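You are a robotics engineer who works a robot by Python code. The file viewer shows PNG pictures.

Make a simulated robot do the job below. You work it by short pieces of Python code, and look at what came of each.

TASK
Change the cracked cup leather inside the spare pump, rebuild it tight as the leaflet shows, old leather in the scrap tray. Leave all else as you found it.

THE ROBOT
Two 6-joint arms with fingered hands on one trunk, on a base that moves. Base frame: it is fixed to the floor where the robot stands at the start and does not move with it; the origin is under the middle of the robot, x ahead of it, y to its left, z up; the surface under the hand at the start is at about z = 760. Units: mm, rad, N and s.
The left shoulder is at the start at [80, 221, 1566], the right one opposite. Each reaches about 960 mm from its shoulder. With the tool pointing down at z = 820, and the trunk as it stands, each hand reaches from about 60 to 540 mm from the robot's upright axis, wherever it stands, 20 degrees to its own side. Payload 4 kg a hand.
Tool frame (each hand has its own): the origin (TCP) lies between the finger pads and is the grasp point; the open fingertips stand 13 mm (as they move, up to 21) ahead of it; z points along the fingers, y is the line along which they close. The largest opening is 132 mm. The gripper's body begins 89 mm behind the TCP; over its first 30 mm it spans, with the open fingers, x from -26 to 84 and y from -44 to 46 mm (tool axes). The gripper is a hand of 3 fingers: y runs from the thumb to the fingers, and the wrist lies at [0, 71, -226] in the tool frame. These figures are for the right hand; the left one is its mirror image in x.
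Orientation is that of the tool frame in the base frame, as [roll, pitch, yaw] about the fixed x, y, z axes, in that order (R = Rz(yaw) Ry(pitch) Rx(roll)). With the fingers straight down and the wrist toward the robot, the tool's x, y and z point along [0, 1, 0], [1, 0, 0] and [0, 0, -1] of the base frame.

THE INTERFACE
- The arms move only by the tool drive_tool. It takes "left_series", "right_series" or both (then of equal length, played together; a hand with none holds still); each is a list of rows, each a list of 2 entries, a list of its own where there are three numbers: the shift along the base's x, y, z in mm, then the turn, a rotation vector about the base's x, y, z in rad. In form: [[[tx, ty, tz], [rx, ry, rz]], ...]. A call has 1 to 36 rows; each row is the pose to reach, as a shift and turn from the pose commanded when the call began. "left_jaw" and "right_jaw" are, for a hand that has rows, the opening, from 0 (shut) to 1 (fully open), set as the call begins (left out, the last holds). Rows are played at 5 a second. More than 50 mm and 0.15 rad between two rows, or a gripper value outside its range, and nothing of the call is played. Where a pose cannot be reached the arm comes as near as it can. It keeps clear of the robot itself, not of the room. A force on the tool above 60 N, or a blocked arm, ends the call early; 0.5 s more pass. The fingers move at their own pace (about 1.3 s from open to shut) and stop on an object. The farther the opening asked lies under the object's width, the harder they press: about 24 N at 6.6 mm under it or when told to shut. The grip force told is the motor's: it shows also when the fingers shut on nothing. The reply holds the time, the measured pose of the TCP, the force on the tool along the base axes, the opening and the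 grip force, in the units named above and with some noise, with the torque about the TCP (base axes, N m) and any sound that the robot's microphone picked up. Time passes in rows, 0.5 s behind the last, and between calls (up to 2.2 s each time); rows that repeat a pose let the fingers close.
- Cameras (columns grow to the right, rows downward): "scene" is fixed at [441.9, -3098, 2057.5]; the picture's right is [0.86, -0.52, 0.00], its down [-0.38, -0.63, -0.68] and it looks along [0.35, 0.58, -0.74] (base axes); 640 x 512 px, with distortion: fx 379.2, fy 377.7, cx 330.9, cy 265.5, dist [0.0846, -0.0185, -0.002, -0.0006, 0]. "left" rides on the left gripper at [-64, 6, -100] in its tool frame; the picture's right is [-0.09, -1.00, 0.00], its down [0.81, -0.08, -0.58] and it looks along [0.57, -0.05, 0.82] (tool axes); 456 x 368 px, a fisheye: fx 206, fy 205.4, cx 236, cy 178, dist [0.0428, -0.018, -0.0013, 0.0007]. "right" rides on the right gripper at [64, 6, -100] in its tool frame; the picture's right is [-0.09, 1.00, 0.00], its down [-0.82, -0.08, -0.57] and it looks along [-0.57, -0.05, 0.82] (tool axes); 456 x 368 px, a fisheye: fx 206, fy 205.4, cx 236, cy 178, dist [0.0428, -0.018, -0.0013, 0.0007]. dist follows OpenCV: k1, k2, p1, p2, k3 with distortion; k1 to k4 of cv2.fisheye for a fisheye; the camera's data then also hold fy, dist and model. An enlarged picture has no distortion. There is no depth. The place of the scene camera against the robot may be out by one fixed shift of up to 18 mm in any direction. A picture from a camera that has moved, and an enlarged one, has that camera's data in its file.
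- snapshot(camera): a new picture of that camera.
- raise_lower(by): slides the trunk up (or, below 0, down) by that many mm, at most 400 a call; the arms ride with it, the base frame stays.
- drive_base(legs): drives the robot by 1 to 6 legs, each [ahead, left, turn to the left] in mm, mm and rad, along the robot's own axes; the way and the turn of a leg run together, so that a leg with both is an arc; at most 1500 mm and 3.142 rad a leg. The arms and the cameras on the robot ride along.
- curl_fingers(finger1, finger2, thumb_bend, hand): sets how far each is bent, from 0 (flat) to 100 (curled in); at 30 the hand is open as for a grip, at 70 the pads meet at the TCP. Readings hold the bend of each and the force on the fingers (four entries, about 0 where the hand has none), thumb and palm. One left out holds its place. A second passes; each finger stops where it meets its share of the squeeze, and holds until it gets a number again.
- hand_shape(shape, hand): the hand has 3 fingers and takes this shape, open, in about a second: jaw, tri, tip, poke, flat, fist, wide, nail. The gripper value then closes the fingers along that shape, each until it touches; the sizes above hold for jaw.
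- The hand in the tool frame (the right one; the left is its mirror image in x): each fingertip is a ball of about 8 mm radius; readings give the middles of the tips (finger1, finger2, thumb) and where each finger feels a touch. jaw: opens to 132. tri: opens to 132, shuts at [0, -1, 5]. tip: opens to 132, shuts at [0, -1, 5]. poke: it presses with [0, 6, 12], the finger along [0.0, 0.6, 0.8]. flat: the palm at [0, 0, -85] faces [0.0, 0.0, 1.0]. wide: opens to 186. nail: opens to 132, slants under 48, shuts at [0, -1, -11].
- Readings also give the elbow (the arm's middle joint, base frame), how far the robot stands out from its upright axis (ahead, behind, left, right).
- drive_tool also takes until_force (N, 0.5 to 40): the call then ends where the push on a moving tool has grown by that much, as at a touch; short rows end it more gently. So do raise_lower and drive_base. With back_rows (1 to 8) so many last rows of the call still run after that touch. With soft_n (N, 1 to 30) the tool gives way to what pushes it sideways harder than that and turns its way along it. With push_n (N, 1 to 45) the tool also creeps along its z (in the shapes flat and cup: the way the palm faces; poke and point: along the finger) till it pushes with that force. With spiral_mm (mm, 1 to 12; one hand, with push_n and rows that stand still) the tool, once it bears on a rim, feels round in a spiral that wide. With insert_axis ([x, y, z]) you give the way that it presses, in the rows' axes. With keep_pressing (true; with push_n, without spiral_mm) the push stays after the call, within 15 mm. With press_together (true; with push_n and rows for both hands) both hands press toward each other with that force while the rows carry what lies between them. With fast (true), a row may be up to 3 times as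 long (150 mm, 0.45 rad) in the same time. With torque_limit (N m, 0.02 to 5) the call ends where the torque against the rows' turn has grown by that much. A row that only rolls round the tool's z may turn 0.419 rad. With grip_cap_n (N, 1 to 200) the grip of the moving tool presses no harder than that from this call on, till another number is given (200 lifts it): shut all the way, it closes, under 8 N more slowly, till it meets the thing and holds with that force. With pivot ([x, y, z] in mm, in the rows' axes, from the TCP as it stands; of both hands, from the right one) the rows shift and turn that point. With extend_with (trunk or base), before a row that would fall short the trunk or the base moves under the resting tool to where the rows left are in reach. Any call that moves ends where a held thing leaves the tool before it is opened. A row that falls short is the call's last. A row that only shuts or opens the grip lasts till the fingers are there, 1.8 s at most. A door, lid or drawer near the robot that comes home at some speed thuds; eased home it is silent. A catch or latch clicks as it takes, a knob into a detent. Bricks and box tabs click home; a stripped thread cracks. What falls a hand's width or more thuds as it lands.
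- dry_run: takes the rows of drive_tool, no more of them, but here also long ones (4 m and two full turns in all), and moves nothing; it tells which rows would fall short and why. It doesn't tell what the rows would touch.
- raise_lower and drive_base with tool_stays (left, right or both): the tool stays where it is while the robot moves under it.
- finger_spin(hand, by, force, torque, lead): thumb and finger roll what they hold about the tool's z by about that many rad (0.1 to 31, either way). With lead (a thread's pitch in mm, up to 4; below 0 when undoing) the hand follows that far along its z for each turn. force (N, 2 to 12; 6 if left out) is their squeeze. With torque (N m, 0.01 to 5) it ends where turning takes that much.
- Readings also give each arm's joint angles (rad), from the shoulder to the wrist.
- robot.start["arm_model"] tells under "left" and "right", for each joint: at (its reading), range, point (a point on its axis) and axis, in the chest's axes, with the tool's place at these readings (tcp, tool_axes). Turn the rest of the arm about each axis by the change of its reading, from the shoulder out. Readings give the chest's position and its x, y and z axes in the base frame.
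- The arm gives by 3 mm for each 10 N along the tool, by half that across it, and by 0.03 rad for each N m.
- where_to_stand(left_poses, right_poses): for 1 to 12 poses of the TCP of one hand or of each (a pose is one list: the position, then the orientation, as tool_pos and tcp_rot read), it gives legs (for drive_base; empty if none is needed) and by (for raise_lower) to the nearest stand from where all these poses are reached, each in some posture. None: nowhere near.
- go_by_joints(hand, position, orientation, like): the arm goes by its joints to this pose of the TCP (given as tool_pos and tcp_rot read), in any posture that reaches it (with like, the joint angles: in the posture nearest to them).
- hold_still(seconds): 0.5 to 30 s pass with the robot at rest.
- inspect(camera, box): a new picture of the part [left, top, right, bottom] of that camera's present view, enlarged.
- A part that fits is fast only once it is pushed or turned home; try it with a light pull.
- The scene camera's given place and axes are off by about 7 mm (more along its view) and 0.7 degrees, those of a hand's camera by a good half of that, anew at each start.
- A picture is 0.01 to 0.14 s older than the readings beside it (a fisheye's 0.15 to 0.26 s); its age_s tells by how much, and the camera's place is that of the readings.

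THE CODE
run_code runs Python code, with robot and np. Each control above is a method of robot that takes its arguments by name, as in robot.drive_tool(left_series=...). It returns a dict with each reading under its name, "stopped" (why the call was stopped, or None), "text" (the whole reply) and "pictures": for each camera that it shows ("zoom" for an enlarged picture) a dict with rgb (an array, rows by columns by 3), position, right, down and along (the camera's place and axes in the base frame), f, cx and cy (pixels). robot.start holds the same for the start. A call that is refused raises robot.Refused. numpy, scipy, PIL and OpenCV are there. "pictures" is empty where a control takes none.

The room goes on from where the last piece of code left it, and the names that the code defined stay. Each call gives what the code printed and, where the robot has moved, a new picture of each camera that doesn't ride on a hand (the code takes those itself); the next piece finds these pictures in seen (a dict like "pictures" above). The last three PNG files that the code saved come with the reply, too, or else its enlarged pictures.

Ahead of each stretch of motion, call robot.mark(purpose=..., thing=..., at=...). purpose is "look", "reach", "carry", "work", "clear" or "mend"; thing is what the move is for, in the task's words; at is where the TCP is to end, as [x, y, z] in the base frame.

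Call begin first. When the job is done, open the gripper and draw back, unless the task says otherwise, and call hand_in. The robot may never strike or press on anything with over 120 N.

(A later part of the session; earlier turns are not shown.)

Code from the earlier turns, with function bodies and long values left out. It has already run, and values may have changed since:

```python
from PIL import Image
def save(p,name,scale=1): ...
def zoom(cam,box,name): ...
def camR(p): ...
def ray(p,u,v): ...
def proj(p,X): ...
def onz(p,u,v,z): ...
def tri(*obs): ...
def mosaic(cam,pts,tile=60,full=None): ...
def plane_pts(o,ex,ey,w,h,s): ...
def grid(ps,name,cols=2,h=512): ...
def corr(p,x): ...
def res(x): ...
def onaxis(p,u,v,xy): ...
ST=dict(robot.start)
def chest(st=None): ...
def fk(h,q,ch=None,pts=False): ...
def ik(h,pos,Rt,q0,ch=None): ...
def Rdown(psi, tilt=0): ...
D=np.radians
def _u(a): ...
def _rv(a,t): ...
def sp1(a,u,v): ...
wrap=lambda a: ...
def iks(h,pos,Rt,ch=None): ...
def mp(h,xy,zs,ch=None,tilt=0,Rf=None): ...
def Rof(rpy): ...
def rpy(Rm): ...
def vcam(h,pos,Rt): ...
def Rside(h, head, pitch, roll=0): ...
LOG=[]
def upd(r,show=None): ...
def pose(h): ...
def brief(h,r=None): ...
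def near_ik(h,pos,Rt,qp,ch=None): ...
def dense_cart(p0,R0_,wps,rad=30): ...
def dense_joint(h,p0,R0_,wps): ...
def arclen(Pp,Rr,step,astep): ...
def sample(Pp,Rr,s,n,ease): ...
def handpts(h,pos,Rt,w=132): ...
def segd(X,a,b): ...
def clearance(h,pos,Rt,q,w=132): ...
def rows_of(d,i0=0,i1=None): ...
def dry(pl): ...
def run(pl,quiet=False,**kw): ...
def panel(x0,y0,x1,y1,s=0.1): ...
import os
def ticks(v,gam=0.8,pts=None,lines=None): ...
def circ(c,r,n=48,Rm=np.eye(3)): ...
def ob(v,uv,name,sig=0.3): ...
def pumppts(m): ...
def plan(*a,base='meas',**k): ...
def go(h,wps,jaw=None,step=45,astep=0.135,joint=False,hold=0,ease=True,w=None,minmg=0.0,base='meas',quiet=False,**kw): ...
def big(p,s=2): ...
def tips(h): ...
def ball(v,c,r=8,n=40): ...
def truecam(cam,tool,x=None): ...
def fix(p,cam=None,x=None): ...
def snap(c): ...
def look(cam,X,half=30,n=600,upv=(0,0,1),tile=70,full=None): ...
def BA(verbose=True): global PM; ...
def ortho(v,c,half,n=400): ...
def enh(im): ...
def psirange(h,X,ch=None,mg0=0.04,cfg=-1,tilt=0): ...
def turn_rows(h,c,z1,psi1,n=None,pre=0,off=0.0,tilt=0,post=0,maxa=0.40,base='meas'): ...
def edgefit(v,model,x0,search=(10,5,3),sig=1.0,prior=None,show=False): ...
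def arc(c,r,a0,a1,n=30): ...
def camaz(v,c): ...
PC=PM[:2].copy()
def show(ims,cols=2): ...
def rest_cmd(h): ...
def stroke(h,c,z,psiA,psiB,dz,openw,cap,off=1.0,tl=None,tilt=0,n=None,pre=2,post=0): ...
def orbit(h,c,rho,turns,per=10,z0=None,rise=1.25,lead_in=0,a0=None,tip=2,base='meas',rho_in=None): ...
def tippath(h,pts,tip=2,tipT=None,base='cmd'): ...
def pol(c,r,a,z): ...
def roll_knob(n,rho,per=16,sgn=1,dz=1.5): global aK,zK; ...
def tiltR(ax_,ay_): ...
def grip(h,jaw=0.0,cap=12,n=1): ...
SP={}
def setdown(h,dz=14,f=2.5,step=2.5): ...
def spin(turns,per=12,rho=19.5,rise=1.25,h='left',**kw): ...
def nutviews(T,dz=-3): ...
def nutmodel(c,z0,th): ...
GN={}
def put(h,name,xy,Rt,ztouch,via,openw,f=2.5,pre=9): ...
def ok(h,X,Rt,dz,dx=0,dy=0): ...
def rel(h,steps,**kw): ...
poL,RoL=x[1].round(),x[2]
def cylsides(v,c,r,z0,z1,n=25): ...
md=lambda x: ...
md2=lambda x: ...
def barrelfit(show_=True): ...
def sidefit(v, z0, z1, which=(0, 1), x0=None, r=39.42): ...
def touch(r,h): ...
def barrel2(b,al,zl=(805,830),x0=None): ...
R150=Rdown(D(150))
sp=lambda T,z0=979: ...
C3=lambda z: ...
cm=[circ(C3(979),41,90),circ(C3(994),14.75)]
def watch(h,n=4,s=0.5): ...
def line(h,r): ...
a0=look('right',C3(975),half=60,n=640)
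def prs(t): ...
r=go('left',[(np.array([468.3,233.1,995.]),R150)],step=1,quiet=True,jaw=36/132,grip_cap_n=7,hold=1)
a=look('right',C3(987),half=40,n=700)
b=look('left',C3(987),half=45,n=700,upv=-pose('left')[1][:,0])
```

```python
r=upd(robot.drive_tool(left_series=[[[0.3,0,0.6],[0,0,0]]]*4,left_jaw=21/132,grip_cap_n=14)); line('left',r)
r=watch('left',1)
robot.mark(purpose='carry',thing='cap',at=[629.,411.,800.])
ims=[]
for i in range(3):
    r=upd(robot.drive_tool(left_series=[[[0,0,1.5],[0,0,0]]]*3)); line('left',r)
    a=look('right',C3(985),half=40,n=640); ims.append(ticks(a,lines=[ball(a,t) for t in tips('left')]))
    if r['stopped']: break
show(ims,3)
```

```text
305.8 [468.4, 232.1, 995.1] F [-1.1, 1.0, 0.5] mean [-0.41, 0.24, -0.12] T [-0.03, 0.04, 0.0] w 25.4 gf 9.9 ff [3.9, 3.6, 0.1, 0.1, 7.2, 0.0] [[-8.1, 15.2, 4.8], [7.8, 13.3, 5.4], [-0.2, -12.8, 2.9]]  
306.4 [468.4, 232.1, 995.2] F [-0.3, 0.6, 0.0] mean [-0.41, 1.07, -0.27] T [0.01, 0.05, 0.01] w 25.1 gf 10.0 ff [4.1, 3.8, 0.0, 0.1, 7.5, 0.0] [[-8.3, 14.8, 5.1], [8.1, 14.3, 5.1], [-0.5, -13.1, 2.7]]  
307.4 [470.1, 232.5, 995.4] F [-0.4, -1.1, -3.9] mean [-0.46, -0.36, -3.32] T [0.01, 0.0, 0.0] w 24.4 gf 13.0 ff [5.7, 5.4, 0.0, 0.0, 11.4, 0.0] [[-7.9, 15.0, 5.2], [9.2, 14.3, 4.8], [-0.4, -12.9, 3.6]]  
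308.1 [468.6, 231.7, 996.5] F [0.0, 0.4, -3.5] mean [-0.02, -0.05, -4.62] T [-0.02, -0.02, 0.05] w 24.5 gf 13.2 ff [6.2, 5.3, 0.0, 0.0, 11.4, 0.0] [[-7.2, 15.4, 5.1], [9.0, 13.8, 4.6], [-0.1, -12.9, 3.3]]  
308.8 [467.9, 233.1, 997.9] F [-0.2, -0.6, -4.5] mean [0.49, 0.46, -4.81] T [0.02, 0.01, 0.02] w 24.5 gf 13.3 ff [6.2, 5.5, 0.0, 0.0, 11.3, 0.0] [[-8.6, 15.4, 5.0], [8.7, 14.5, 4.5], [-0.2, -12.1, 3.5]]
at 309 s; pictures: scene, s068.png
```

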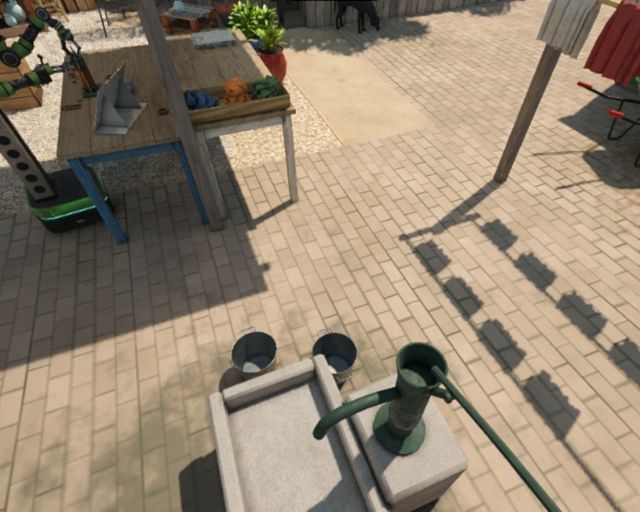

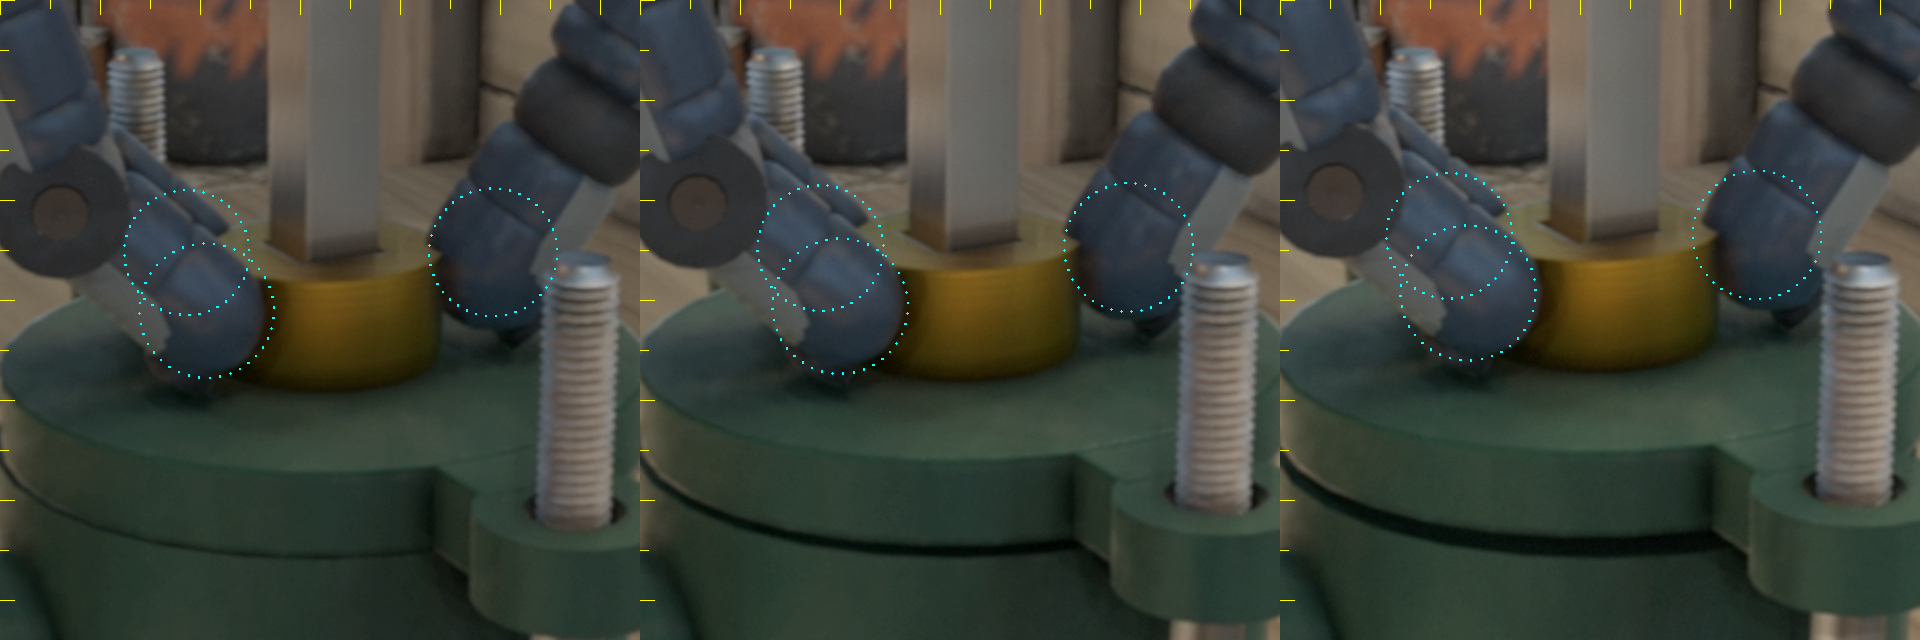

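```python
GN['cap']=(np.array([468.4,232.1,995.2]),pose('left')[1])
r=upd(robot.drive_tool(left_series=[[[0,0,z_],[0,0,0]] for z_ in (3,8,14,21,28,35,42,50)],left_jaw=17/132,grip_cap_n=18,until_force=7)); line('left',r)
a=look('right',C3(1005),half=80,n=800)
show([ticks(a)],1)
```

```text
311.5 [468.0, 232.3, 1049.7] F [0.1, -0.4, -4.0] mean  T [-0.01, -0.04, -0.01] w 24.4 gf 18.1 ff [8.2, 7.7, 0.0, 0.1, 15.0, 0.0] [[-7.9, 14.6, 5.1], [9.5, 14.0, 5.0], [-0.3, -12.8, 2.3]]
at 312 s; pictures: scene, s069.png
```

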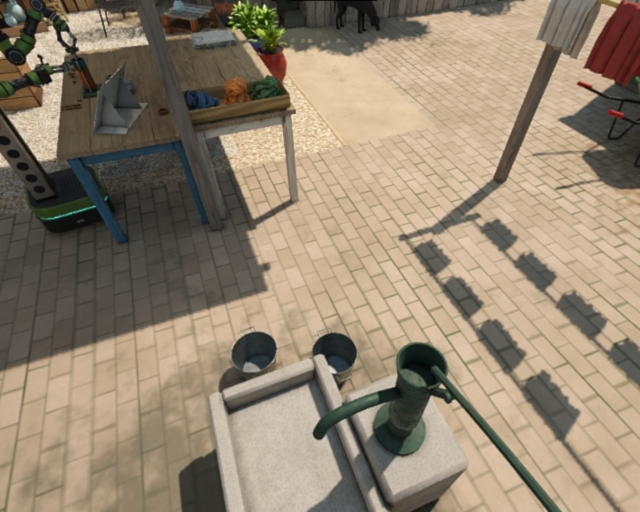

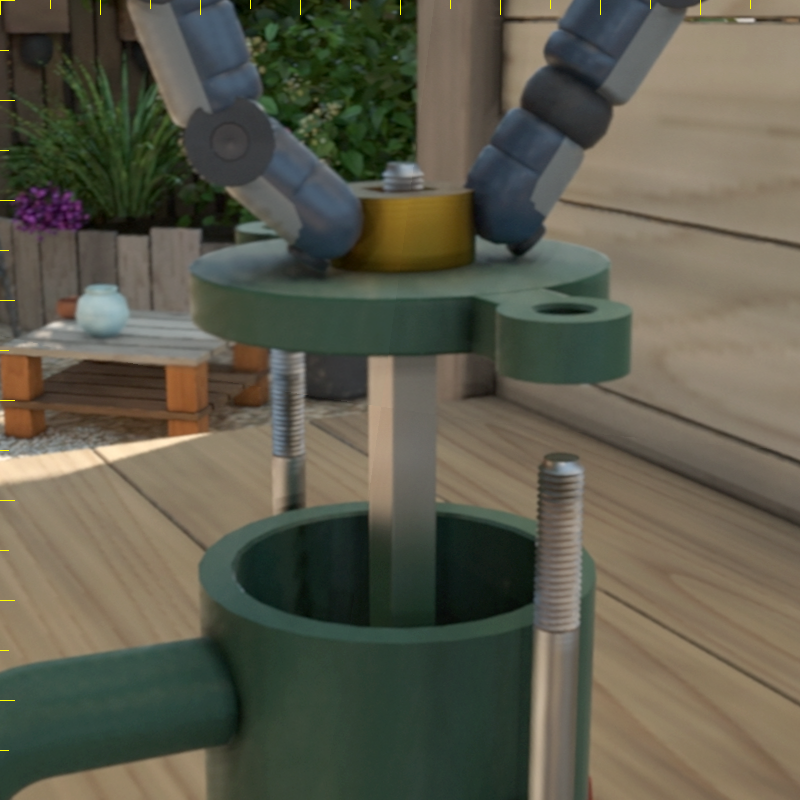

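```python
p_,Rc_=pose('left')
robot.mark(purpose='carry',thing='cap',at=[550.,560.,787.])
r=go('left',[(p_+[0,0,37],Rc_)],step=12,until_force=6); assert not r['stopped']
a=look('right',C3(1055),half=60,n=600)
p_=pose('left')[0]
pl=plan(left=[(p_+[15,150,0],R150,60),(np.array([550,560,900.]),R150,70),(np.array([550,560,797.]),R150)],w=25,step=40)
show([ticks(a)],1)
```

```text
left rows 5 min margin 0.10@4 max dq 0.03 q [ 0.14  0.18  0.    2.34  0.44 -1.91  2.75] {'rod': 5, 'rodA': 54, 'rodB': 46}
left t 313.6 pos [ 467.5  231.4 1085.6] rpy [ 179.9    0.  -120. ] F [-0.3, 1.1, -4.8] T [-0.04, 0.0, 0.02] w 24.4 gf 17.9 ff [8.2, 7.8, 0.1, 0.1, 14.9, 0.1] | stopped: None
   ["left joints allow a turn about the tool's z of: [0.349, -0.349]", 'stops so far: 2, the hardest at 91 N']
left rows 14 min margin 0.06@2 max dq 0.17 q [ 0.74  0.54  0.    0.85  0.7  -1.24  1.7 ] {'rod': 26, 'table': 23}
at 314 s; pictures: scene, s070.png
```

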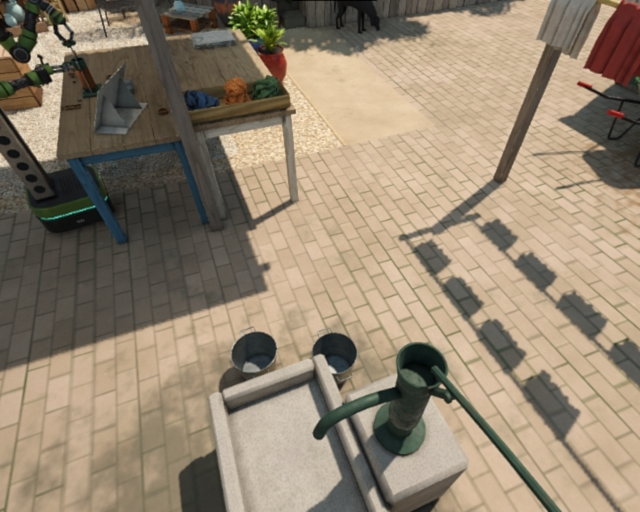

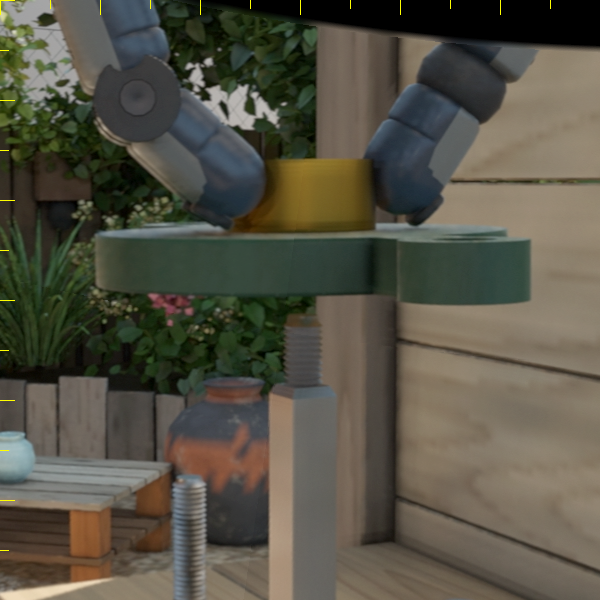

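```python
wps=[(p_+[-25,135,3],R150,55),(np.array([540,555,900.]),R150,70),(np.array([540,555,796.]),R150)]
r=go('left',wps,step=40,minmg=0.02); line('left',r); assert not r['stopped']
r=setdown('left',16,f=3.5); line('left',r)
b=look('left',pose('left')[0]+[0,0,-16],half=85,n=700,upv=-pose('left')[1][:,0])
a=look('right',C3(950),half=110,n=700)
show([ticks(b),ticks(a)],2)
```

```text
left rows 15 min margin 0.02@3 max dq 0.16 q [ 0.75  0.5   0.    0.92  0.7  -1.27  1.71] {'rod': 23, 'table': 22}
left t 317.8 pos [539.2 556.3 796.2] rpy [ 180.    -0.1 -120. ] F [0.0, 0.0, -4.7] T [-0.08, 0.02, 0.01] w 24.3 gf 17.8 ff [8.6, 7.8, 0.0, 0.0, 14.8, 0.1] | stopped: None
   ["left joints allow a turn about the tool's z of: [0.873, -1.047]", 'stops so far: 2, the hardest at 91 N']
317.8 [539.2, 556.3, 796.2] F [0.0, 0.0, -4.7] mean  T [-0.08, 0.02, 0.01] w 24.3 gf 17.8 ff [8.6, 7.8, 0.0, 0.0, 14.8, 0.1] [[-7.8, 15.0, 4.9], [9.3, 12.2, 5.0], [0.4, -12.9, 3.2]]  
left t 319.9 pos [540.8 555.8 784.4] rpy [ 179.9   -0.1 -120. ] F [0.6, 0.2, -4.2] T [-0.01, 0.01, 0.0] w 24.4 gf 18.4 ff [9.2, 8.1, 0.1, 0.0, 15.3, 0.0] | stopped: stopped in row 7 (left hand): the force on the tool changed by as much as was asked; the commanded pose now lies on the row's line, as far along as the tool got
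   ["left joints allow a turn about the tool's z of: [0.698, -1.047]", 'stops so far: 2, the hardest at 91 N', "stopped in row 7 (left hand): the force on the tool changed by as much as was asked; the commanded pose now lies on the row's line, as far along as the tool got"]
319.9 [540.8, 555.8, 784.4] F [0.6, 0.2, -4.2] mean  T [-0.01, 0.01, 0.0] w 24.4 gf 18.4 ff [9.2, 8.1, 0.1, 0.0, 15.3, 0.0] [[-8.5, 14.0, 4.4], [9.2, 14.3, 5.0], [-0.9, -12.8, 3.0]] stopped in row 7 (left hand): the force on the tool changed by as much as was asked; the commanded pose now lies on the row's line, as far along as the tool got
at 320 s; pictures: scene, s071.png
```

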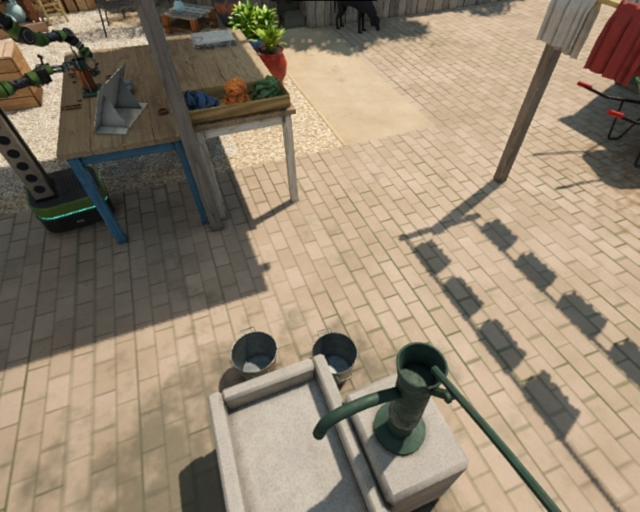

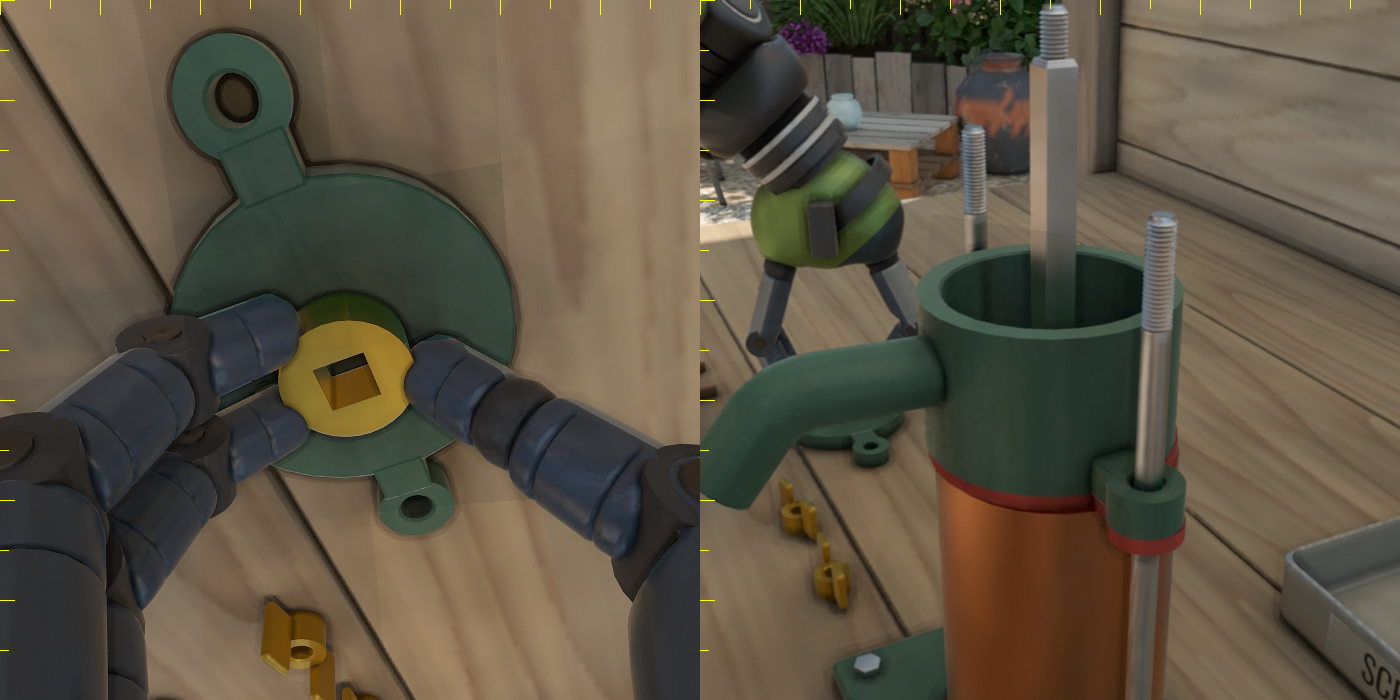

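```python
for Hh in (70,80):
  for pit in (0,10):
    Rr_=Rside('right',D(Hh),D(pit)); print(Hh,pit,[(z,round(near_ik('right',np.array([PC[0],PC[1],z])-5*Rr_[:,2],Rr_,np.array(ST['right_joint angles']))[1],2)) for z in (1000,1100,1170,1200)], near_ik('right',np.array([PC[0],PC[1],1000.]),Rr_,np.array(ST['right_joint angles']))[0].round(2))
for S in ((440,30),(470,40),(420,-30),(400,-60)):
    print(S,[(Hh,round(near_ik('right',np.array([S[0],S[1],942.]),Rside('right',D(Hh),0),np.array(ST['right_joint angles']))[1],2)) for Hh in (20,35,50,65,80)])
import glob
print(len(glob.glob('*.png')),[f for f in sorted(glob.glob('*.png')) if 'zoom' not in f and not f[0].isdigit()])
```

```text
70 0 [(1000, 0.6), (1100, 0.6), (1170, 0.59), (1200, 0.58)] [-0.52  0.16  0.    1.36  1.58 -1.4  -0.05]
70 10 [(1000, 0.59), (1100, 0.54), (1170, 0.5), (1200, 0.49)] [-0.53  0.16  0.    1.48  1.43 -1.41  0.2 ]
80 0 [(1000, 0.39), (1100, 0.39), (1170, 0.39), (1200, 0.39)] [-0.48  0.27  0.    1.22  1.57 -1.61 -0.09]
80 10 [(1000, 0.38), (1100, 0.35), (1170, 0.33), (1200, 0.32)] [-0.49  0.26  0.    1.34  1.44 -1.62  0.14]
(440, 30) [(20, 0.73), (35, 0.79), (50, 0.55), (65, 0.23), (80, -0.04)]
(470, 40) [(20, 0.81), (35, 0.87), (50, 0.57), (65, 0.25), (80, -0.01)]
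(420, -30) [(20, 0.62), (35, 0.71), (50, 0.33), (65, 0.04), (80, -0.19)]
(400, -60) [(20, 0.56), (35, 0.54), (50, 0.2), (65, -0.06), (80, -0.28)]
94 ['a.png', 'b.png', 'c.png', 'c1.png', 'c2.png', 'c3.png', 'd.png', 'e.png', 'f.png', 'g1.png', 'leaf.png', 'left.png', 'p1.png', 'p2.png', 'p3.png', 'r.png', 'right.png', 's001.png', 's002.png', 's003.png', 's004.png', 's005.png', 's006.png', 's007.png', 's008.png', 's009.png', 's010.png', 's011.png', 's012.png', 's013.png', 's014.png', 's015.png', 's016.png', 's017.png', 's018.png', 's019.png', 's020.png', 's021.png', 's022.png', 's023.png', 's024.png', 's025.png', 's026.png', 's027.png', 's028.png', 's029.png', 's030.png', 's031.png', 's032.png', 's033.png', 's034.png', 's035.png', 's036.png', 's037.png', 's038.png', 's039.png', 's040.png', 's041.png', 's042.png', 's043.png', 's044.png', 's045.png', 's046.png', 's047.png', 's048.png', 's049.png', 's050.png', 's051.png', 's052.png', 's053.png', 's054.png', 's055.png', 's056.png', 's057.png', 's058.png', 's059.png', 's060.png', 's061.png', 's062.png', 's063.png', 's064.png', 's065.png', 's066.png', 's067.png', 's068.png', 's069.png', 's070.png', 's071.png', 'v.png', 'v2.png', 'z.png', 'z1.png', 'z2.png', 'z3.png']
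at 320 s; pictures: none, as the robot has not moved
```

View p2.png

```text
The path p2.png is not an absolute path, it should start with `/`. Maybe you meant /p2.png?
```

```python
print(os.getcwd())
for f_ in ('leaf.png','p1.png','p2.png','p3.png'): print(f_,Image.open(f_).size)
for i,f_ in enumerate(('leaf.png','p1.png','p2.png')): Image.open(f_).save('re%d.png'%i)
```

```text
/workdir/runs/start0
leaf.png (1625, 1179)
p1.png (1950, 857)
p2.png (1950, 869)
p3.png (912, 912)
at 320 s; pictures: re0.png, re1.png, re2.png
```

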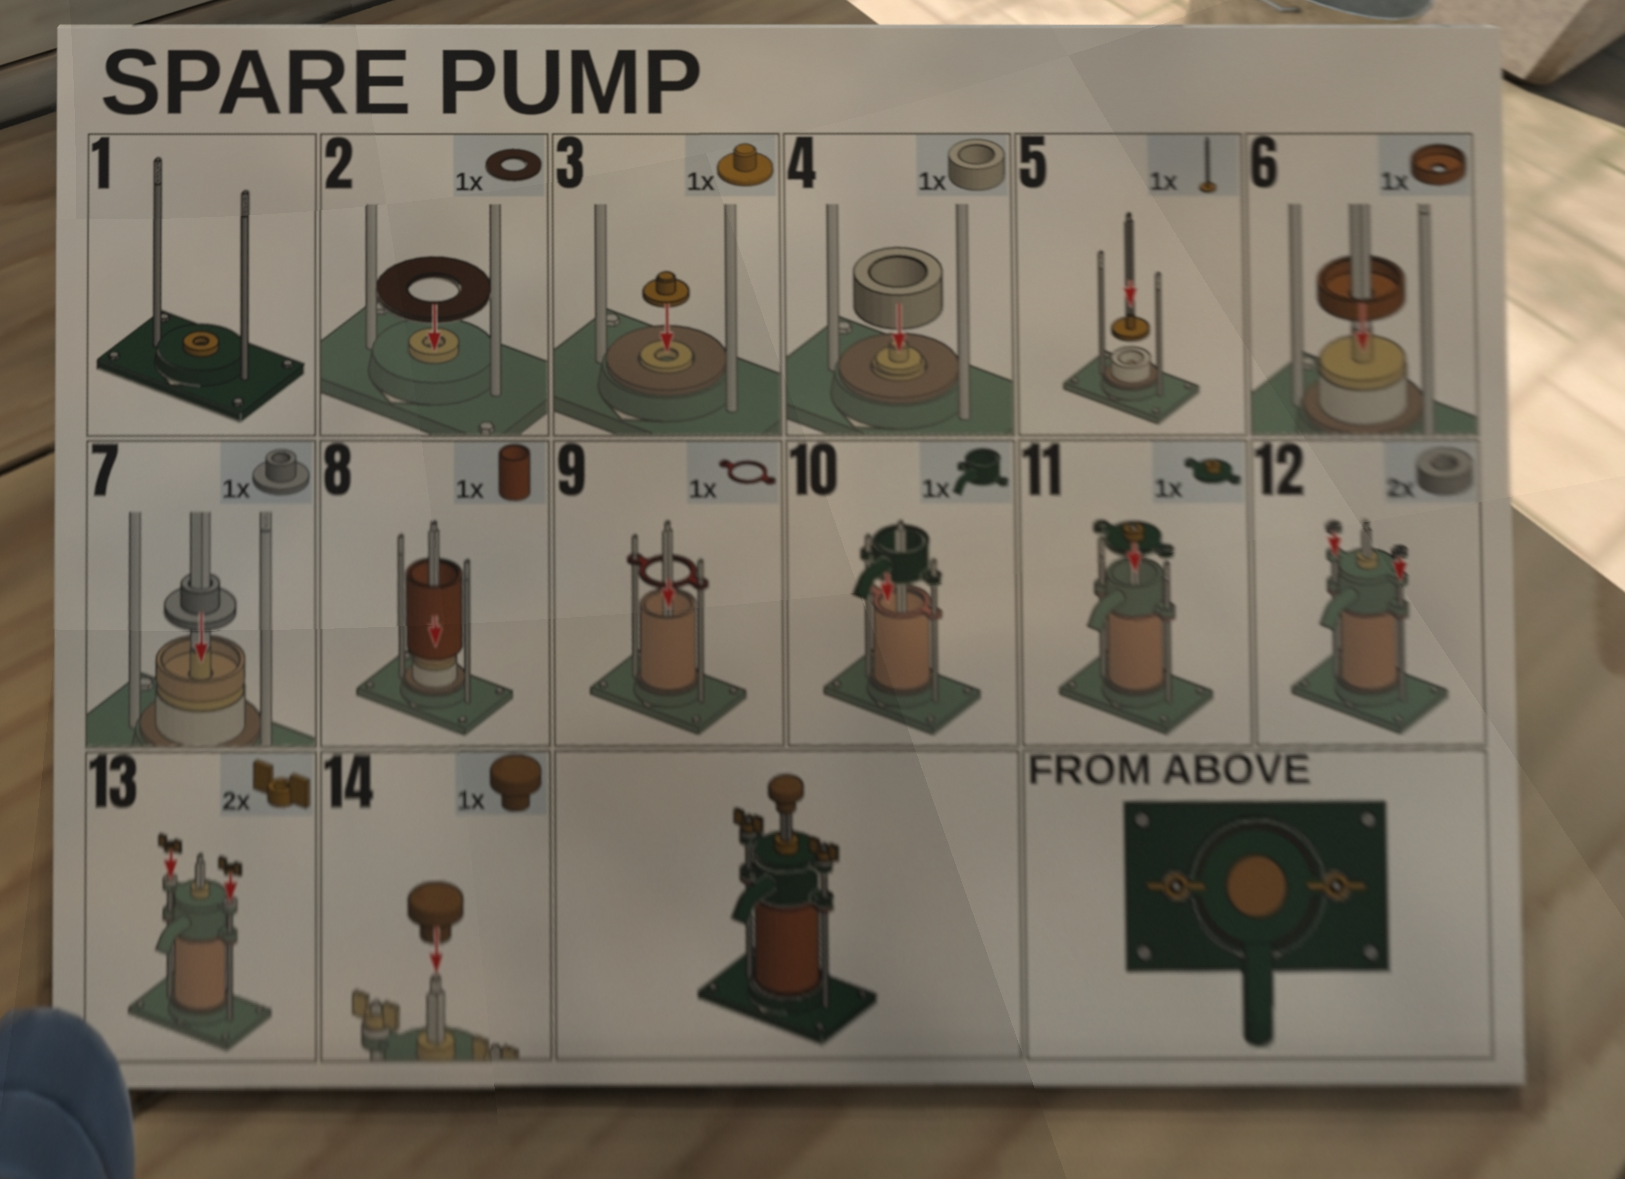

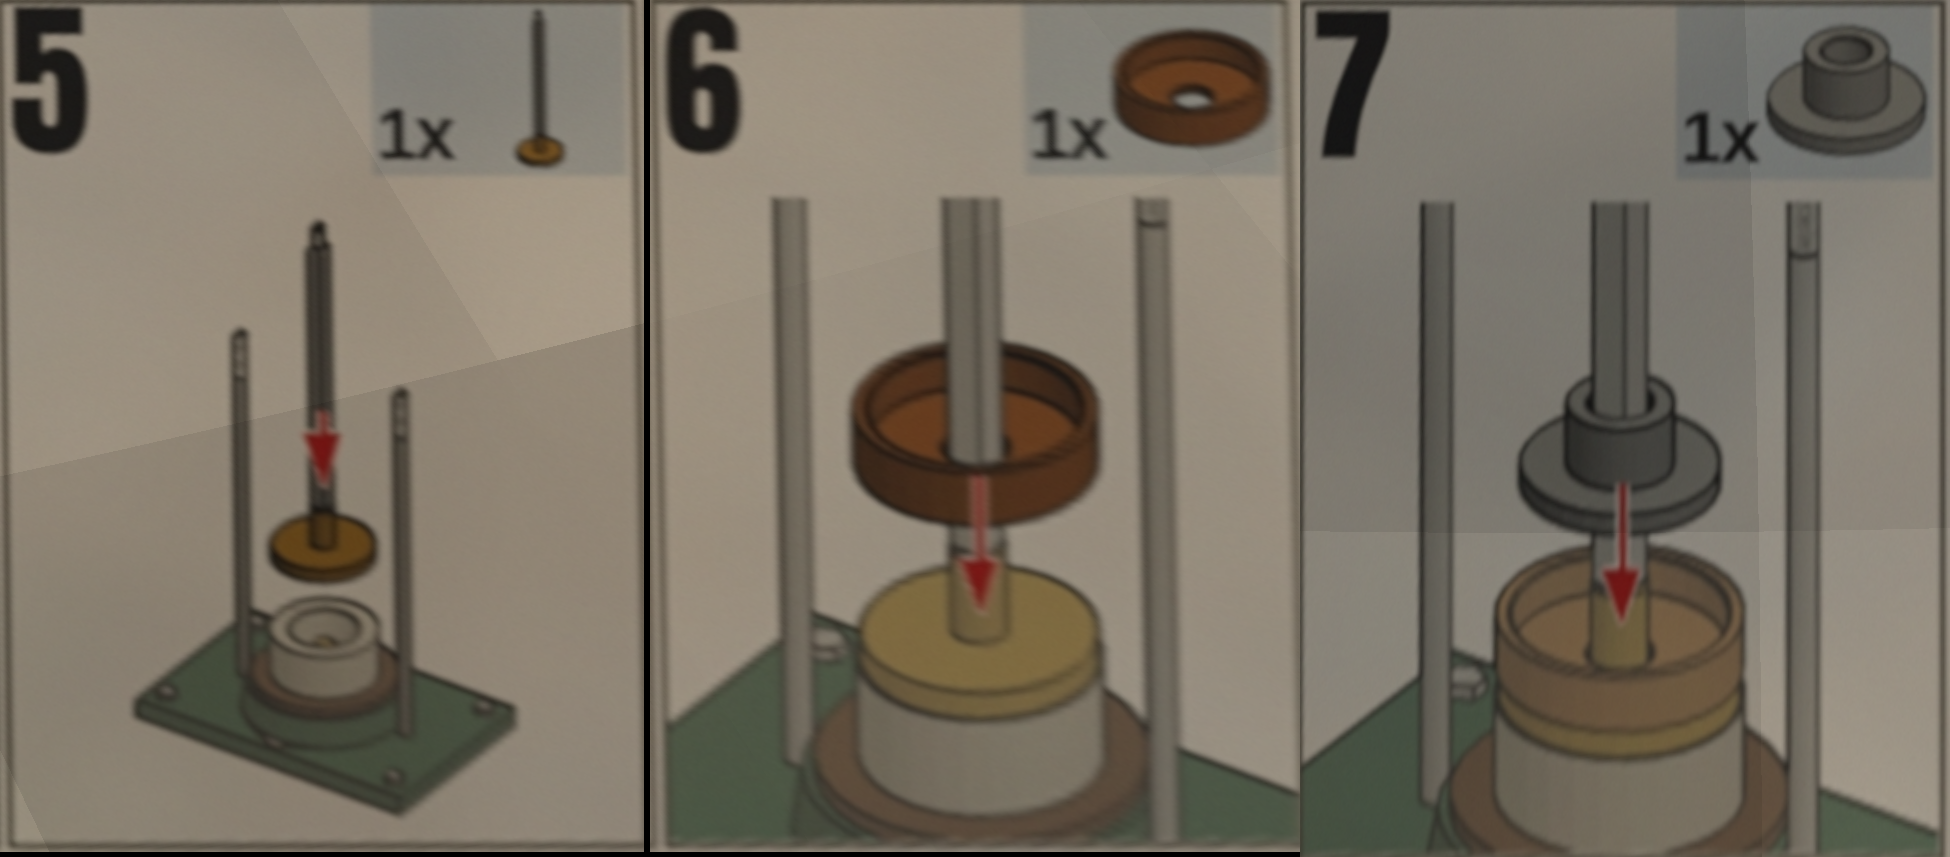

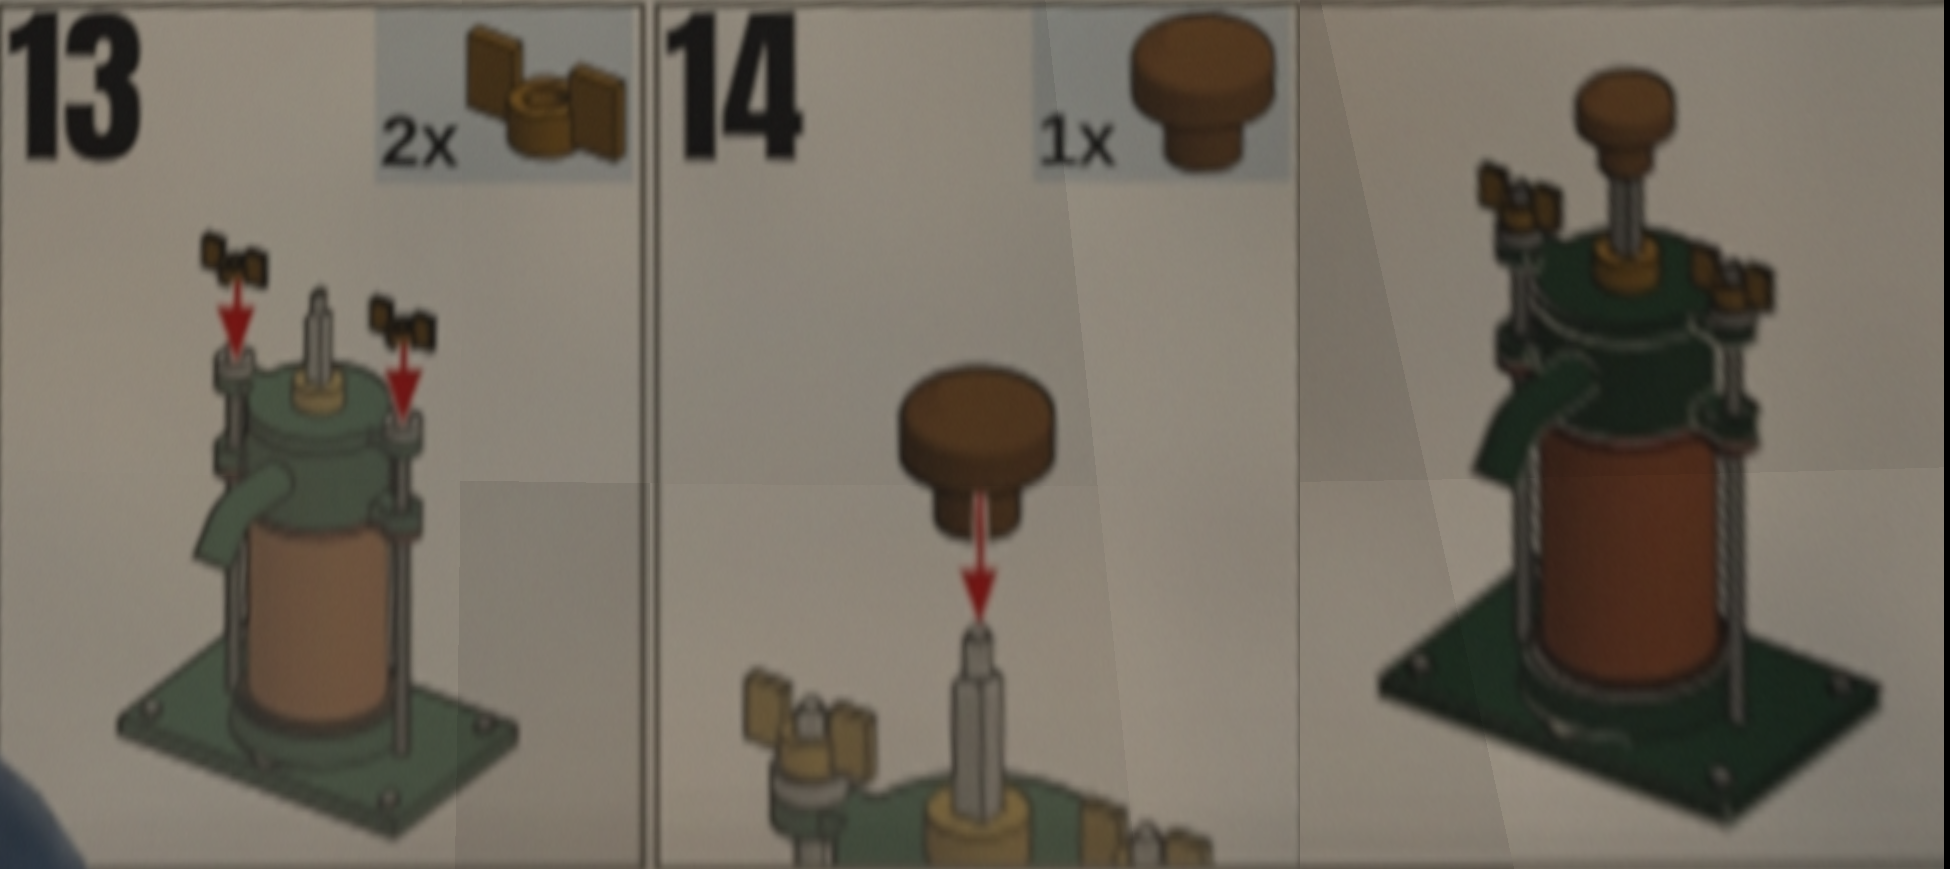

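```python
r=upd(robot.drive_tool(left_series=[[[0,0,-0.9],[0,0,0]]]*2)); line('left',r)
SP['cap']=pose('left')
robot.mark(purpose='clear',thing='cap',at=[float(x) for x in poL])
r=upd(robot.drive_tool(left_series=[[[0,0,0.8],[0,0,0]]],left_jaw=40/132,grip_cap_n=200)); line('left',r)
CAPV=look('left',SP['cap'][0]+[0,0,-16],half=85,n=700,upv=-pose('left')[1][:,0])
p_=pose('left')[0]
R80=Rside('right',D(80.2),0)
gP=np.array([PC[0],PC[1],1008.])-5*R80[:,2]
pl=plan(left=[(p_+[0,0,80],R150,50),(poL,RoL)],right=[(gP-125*R80[:,2],R80,30),(gP-32*R80[:,2],R80)],w=60)
robot.mark(purpose='reach',thing='piston rod',at=[float(x) for x in gP])
for p1,p2 in zip(pl['left']['P'],pl['right']['P']): print(p1.round(0),p2.round(0))
```

```text
320.3 [540.6, 555.8, 784.2] F [-0.1, -1.0, -1.2] mean  T [0.01, 0.02, -0.01] w 24.4 gf 17.9 ff [9.0, 8.2, 0.0, 0.0, 16.2, 0.0] [[-7.8, 14.6, 3.1], [8.9, 12.5, 3.6], [0.0, -13.2, 3.5]]  
321.5 [540.9, 555.0, 784.7] F [1.0, 0.2, -0.7] mean  T [-0.02, 0.0, 0.03] w 40.8 gf 0.1 ff [0.1, 0.2, 0.0, 0.0, 0.0, 0.1]   
left rows 9 min margin 0.48@8 max dq 0.23 q [ 1.06 -0.23  0.    2.09  1.33 -1.34  2.01] {'table': 35}
right rows 9 min margin 0.18@5 max dq 0.18 q [-0.42  0.21  0.    1.32  1.57 -1.68 -0.04] {'pump': 24, 'rod': 33, 'rodA': 20, 'spout': 47}
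[541. 555. 809.] [ 360.   86. 1002.]
[538. 552. 852.] [ 377.   90. 1003.]
[521. 534. 884.] [ 394.   94. 1004.]
[500. 512. 903.] [ 411.   98. 1006.]
[480. 491. 922.] [ 429.  102. 1007.]
[460. 469. 941.] [ 446.  121. 1008.]
[439. 447. 960.] [ 453.  156. 1008.]
[422. 430. 975.] [ 458.  184. 1008.]
[414. 421. 983.] [ 461.  197. 1008.]
at 322 s; pictures: scene, 1360_zoom.png, 1361_zoom.png, 1362_zoom.png
```

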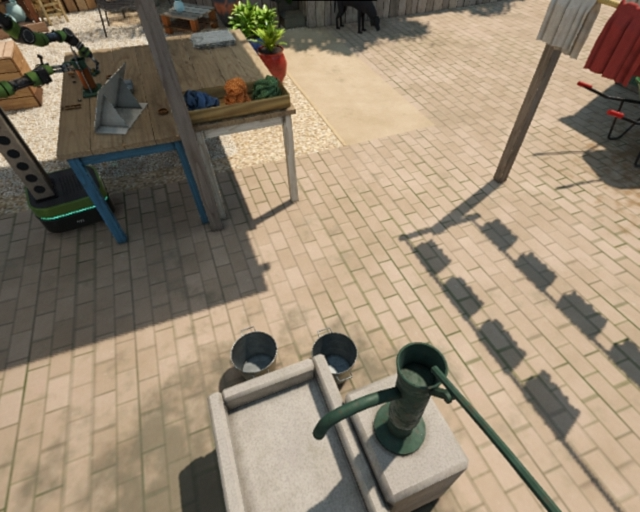

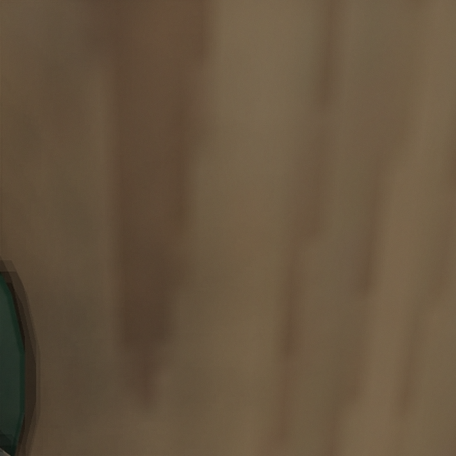

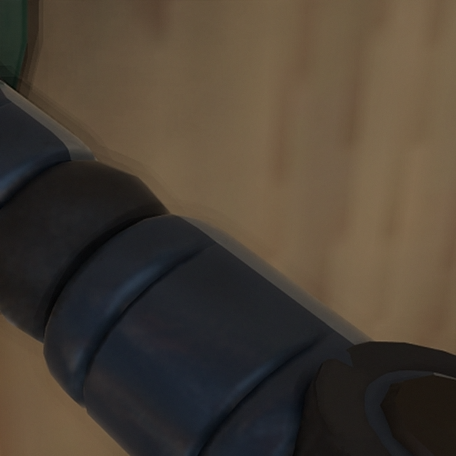

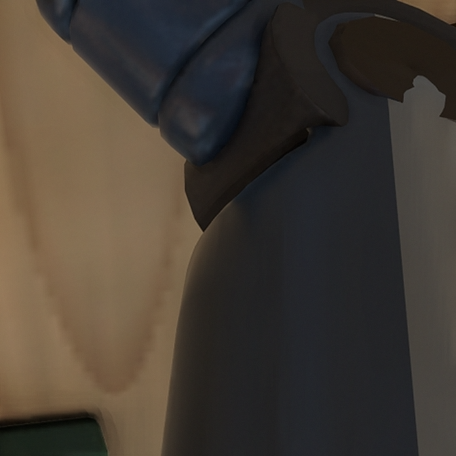

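```python
r=run(pl,left_jaw=1.0,right_jaw=50/132)
upd(robot.hold_still(seconds=0.5)); brief('right')
def sqrod(c,z0,z1,a=80.2,s=5.25,n=14):
    return [np.array([pol(c,s*np.sqrt(2),D(a+45+90*k),z) for z in np.linspace(z0,z1,n)]) for k in range(4)]
a=look('left',C3(1005),half=55,n=640); b=look('right',C3(1010),half=55,n=640); c=look('right',C3(940),half=55,n=640)
show([ticks(a,lines=sqrod(PC,980,1037)+[ball(a,t) for t in tips('right')]),ticks(b,lines=sqrod(PC,980,1037)+[ball(b,t) for t in tips('right')]),ticks(c,gam=0.5,lines=[circ(C3(969),33.5),circ(C3(920),33.5)])],3)
```

```text
left t 324.6 pos [413.8 421.1 982.5] rpy [-138.8   -5.3 -101.8] F [-0.2, -0.1, 0.2] T [-0.02, -0.01, -0.01] w 132.1 gf 0.0 ff [0.0, 0.0, 0.0, 0.0, 0.0, 0.0] | stopped: None
   ["left joints allow a turn about the tool's z of: [1.047, -0.873]", "right joints allow a turn about the tool's z of: [2.967, -2.967]", 'stops so far: 2, the hardest at 91 N']
right t 324.6 pos [ 460.9  195.4 1006.2] rpy [-170.2  -89.8   70.3] F [-0.1, 0.8, 0.7] T [0.01, 0.02, 0.03] w 49.5 gf 0.1 ff [0.0, 0.0, 0.0, 0.1, 0.0, 0.1] | stopped: None
   ["left joints allow a turn about the tool's z of: [1.047, -0.873]", "right joints allow a turn about the tool's z of: [2.967, -2.967]", 'stops so far: 2, the hardest at 91 N']
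right t 325.1 pos [ 460.9  195.2 1006.2] rpy [-170.2  -89.8   70.3] F [-0.6, -0.2, -0.5] T [-0.02, 0.0, 0.01] w 49.5 gf 0.1 ff [0.0, 0.1, 0.0, 0.0, 0.0, 0.0] | stopped: None
at 325 s; pictures: scene, s072.png
```

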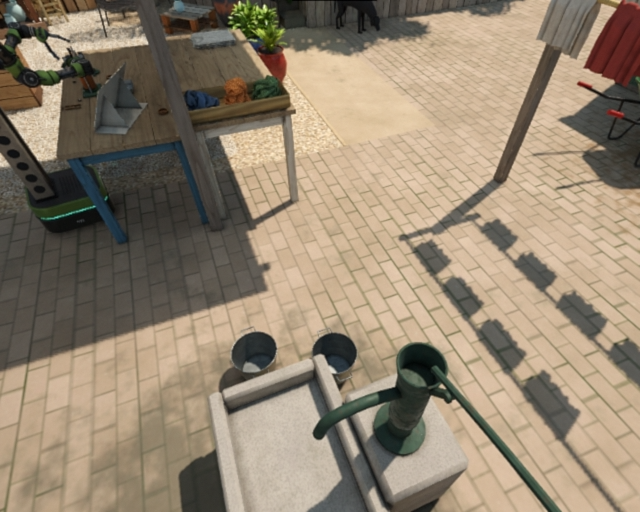

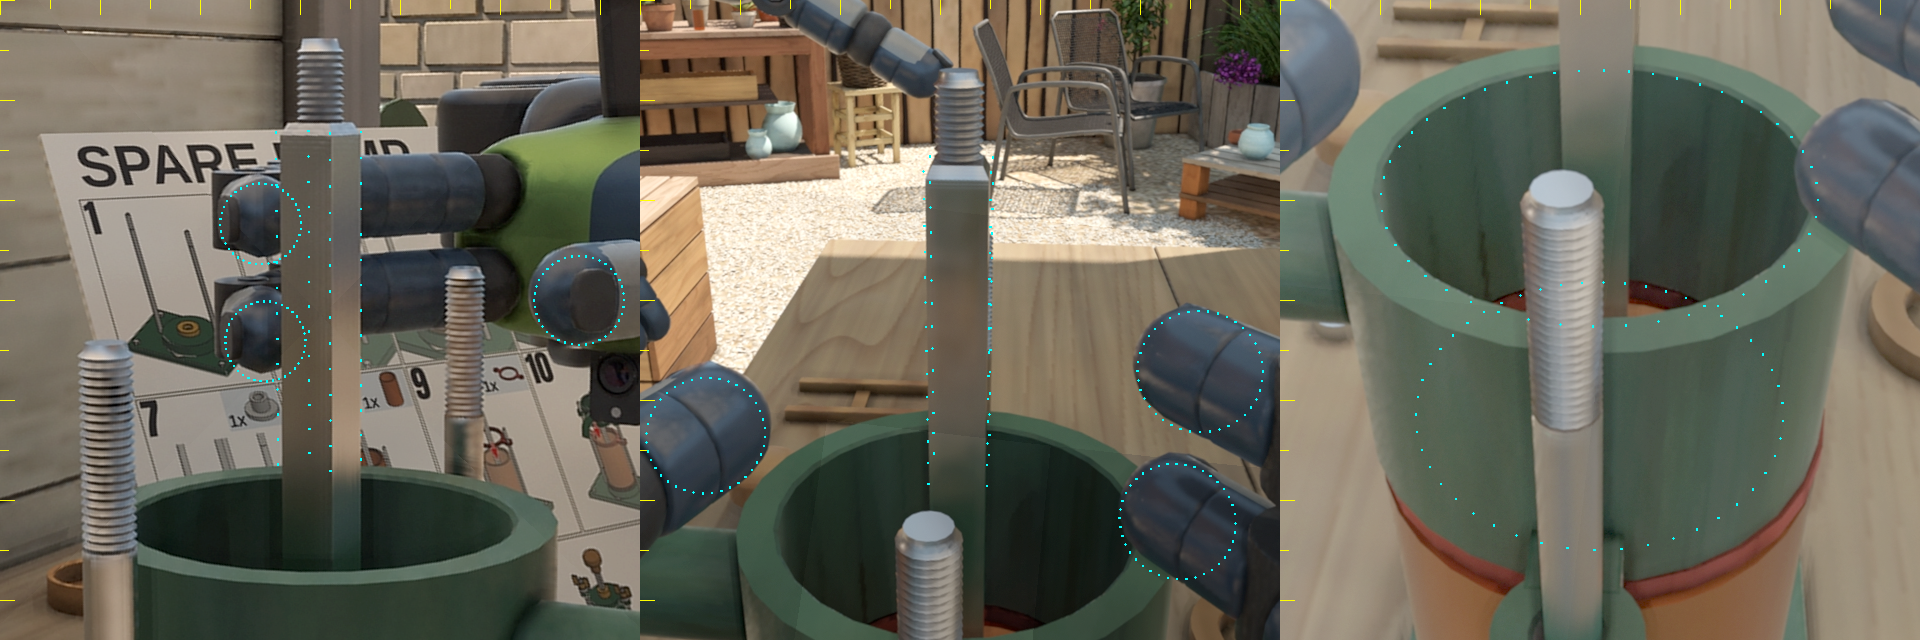

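```python
gP=np.array([PC[0],PC[1],1007.])-4.3*R80[:,2]
r=go('right',[(gP,R80)],step=12,jaw=30/132,until_force=4,hold=1)
a=look('left',C3(1005),half=35,n=640); b=look('right',C3(1007),half=40,n=640)
show([ticks(a,lines=sqrod(PC,980,1037)+[ball(a,t) for t in tips('right')]),ticks(b,lines=sqrod(PC,980,1037)+[ball(b,t) for t in tips('right')]+[circ(C3(969),41,120)])],2)
```

```text
right rows 6 min margin 0.33@0 max dq 0.04 q [-0.48  0.26  0.    1.24  1.57 -1.62 -0.06] {'pump': 9, 'rod': 6, 'rodA': 8, 'rodB': 42, 'spout': 30}
right t 327.0 pos [ 467.   230.  1006.9] rpy [-170.2  -89.8   70.3] F [0.2, -0.1, 0.1] T [-0.01, 0.03, -0.01] w 28.5 gf 0.1 ff [0.1, 0.1, 0.1, 0.0, 0.0, 0.0] | stopped: None
   ["right joints allow a turn about the tool's z of: [2.443, -2.967]", 'stops so far: 2, the hardest at 91 N']
at 327 s; pictures: scene, s073.png
```

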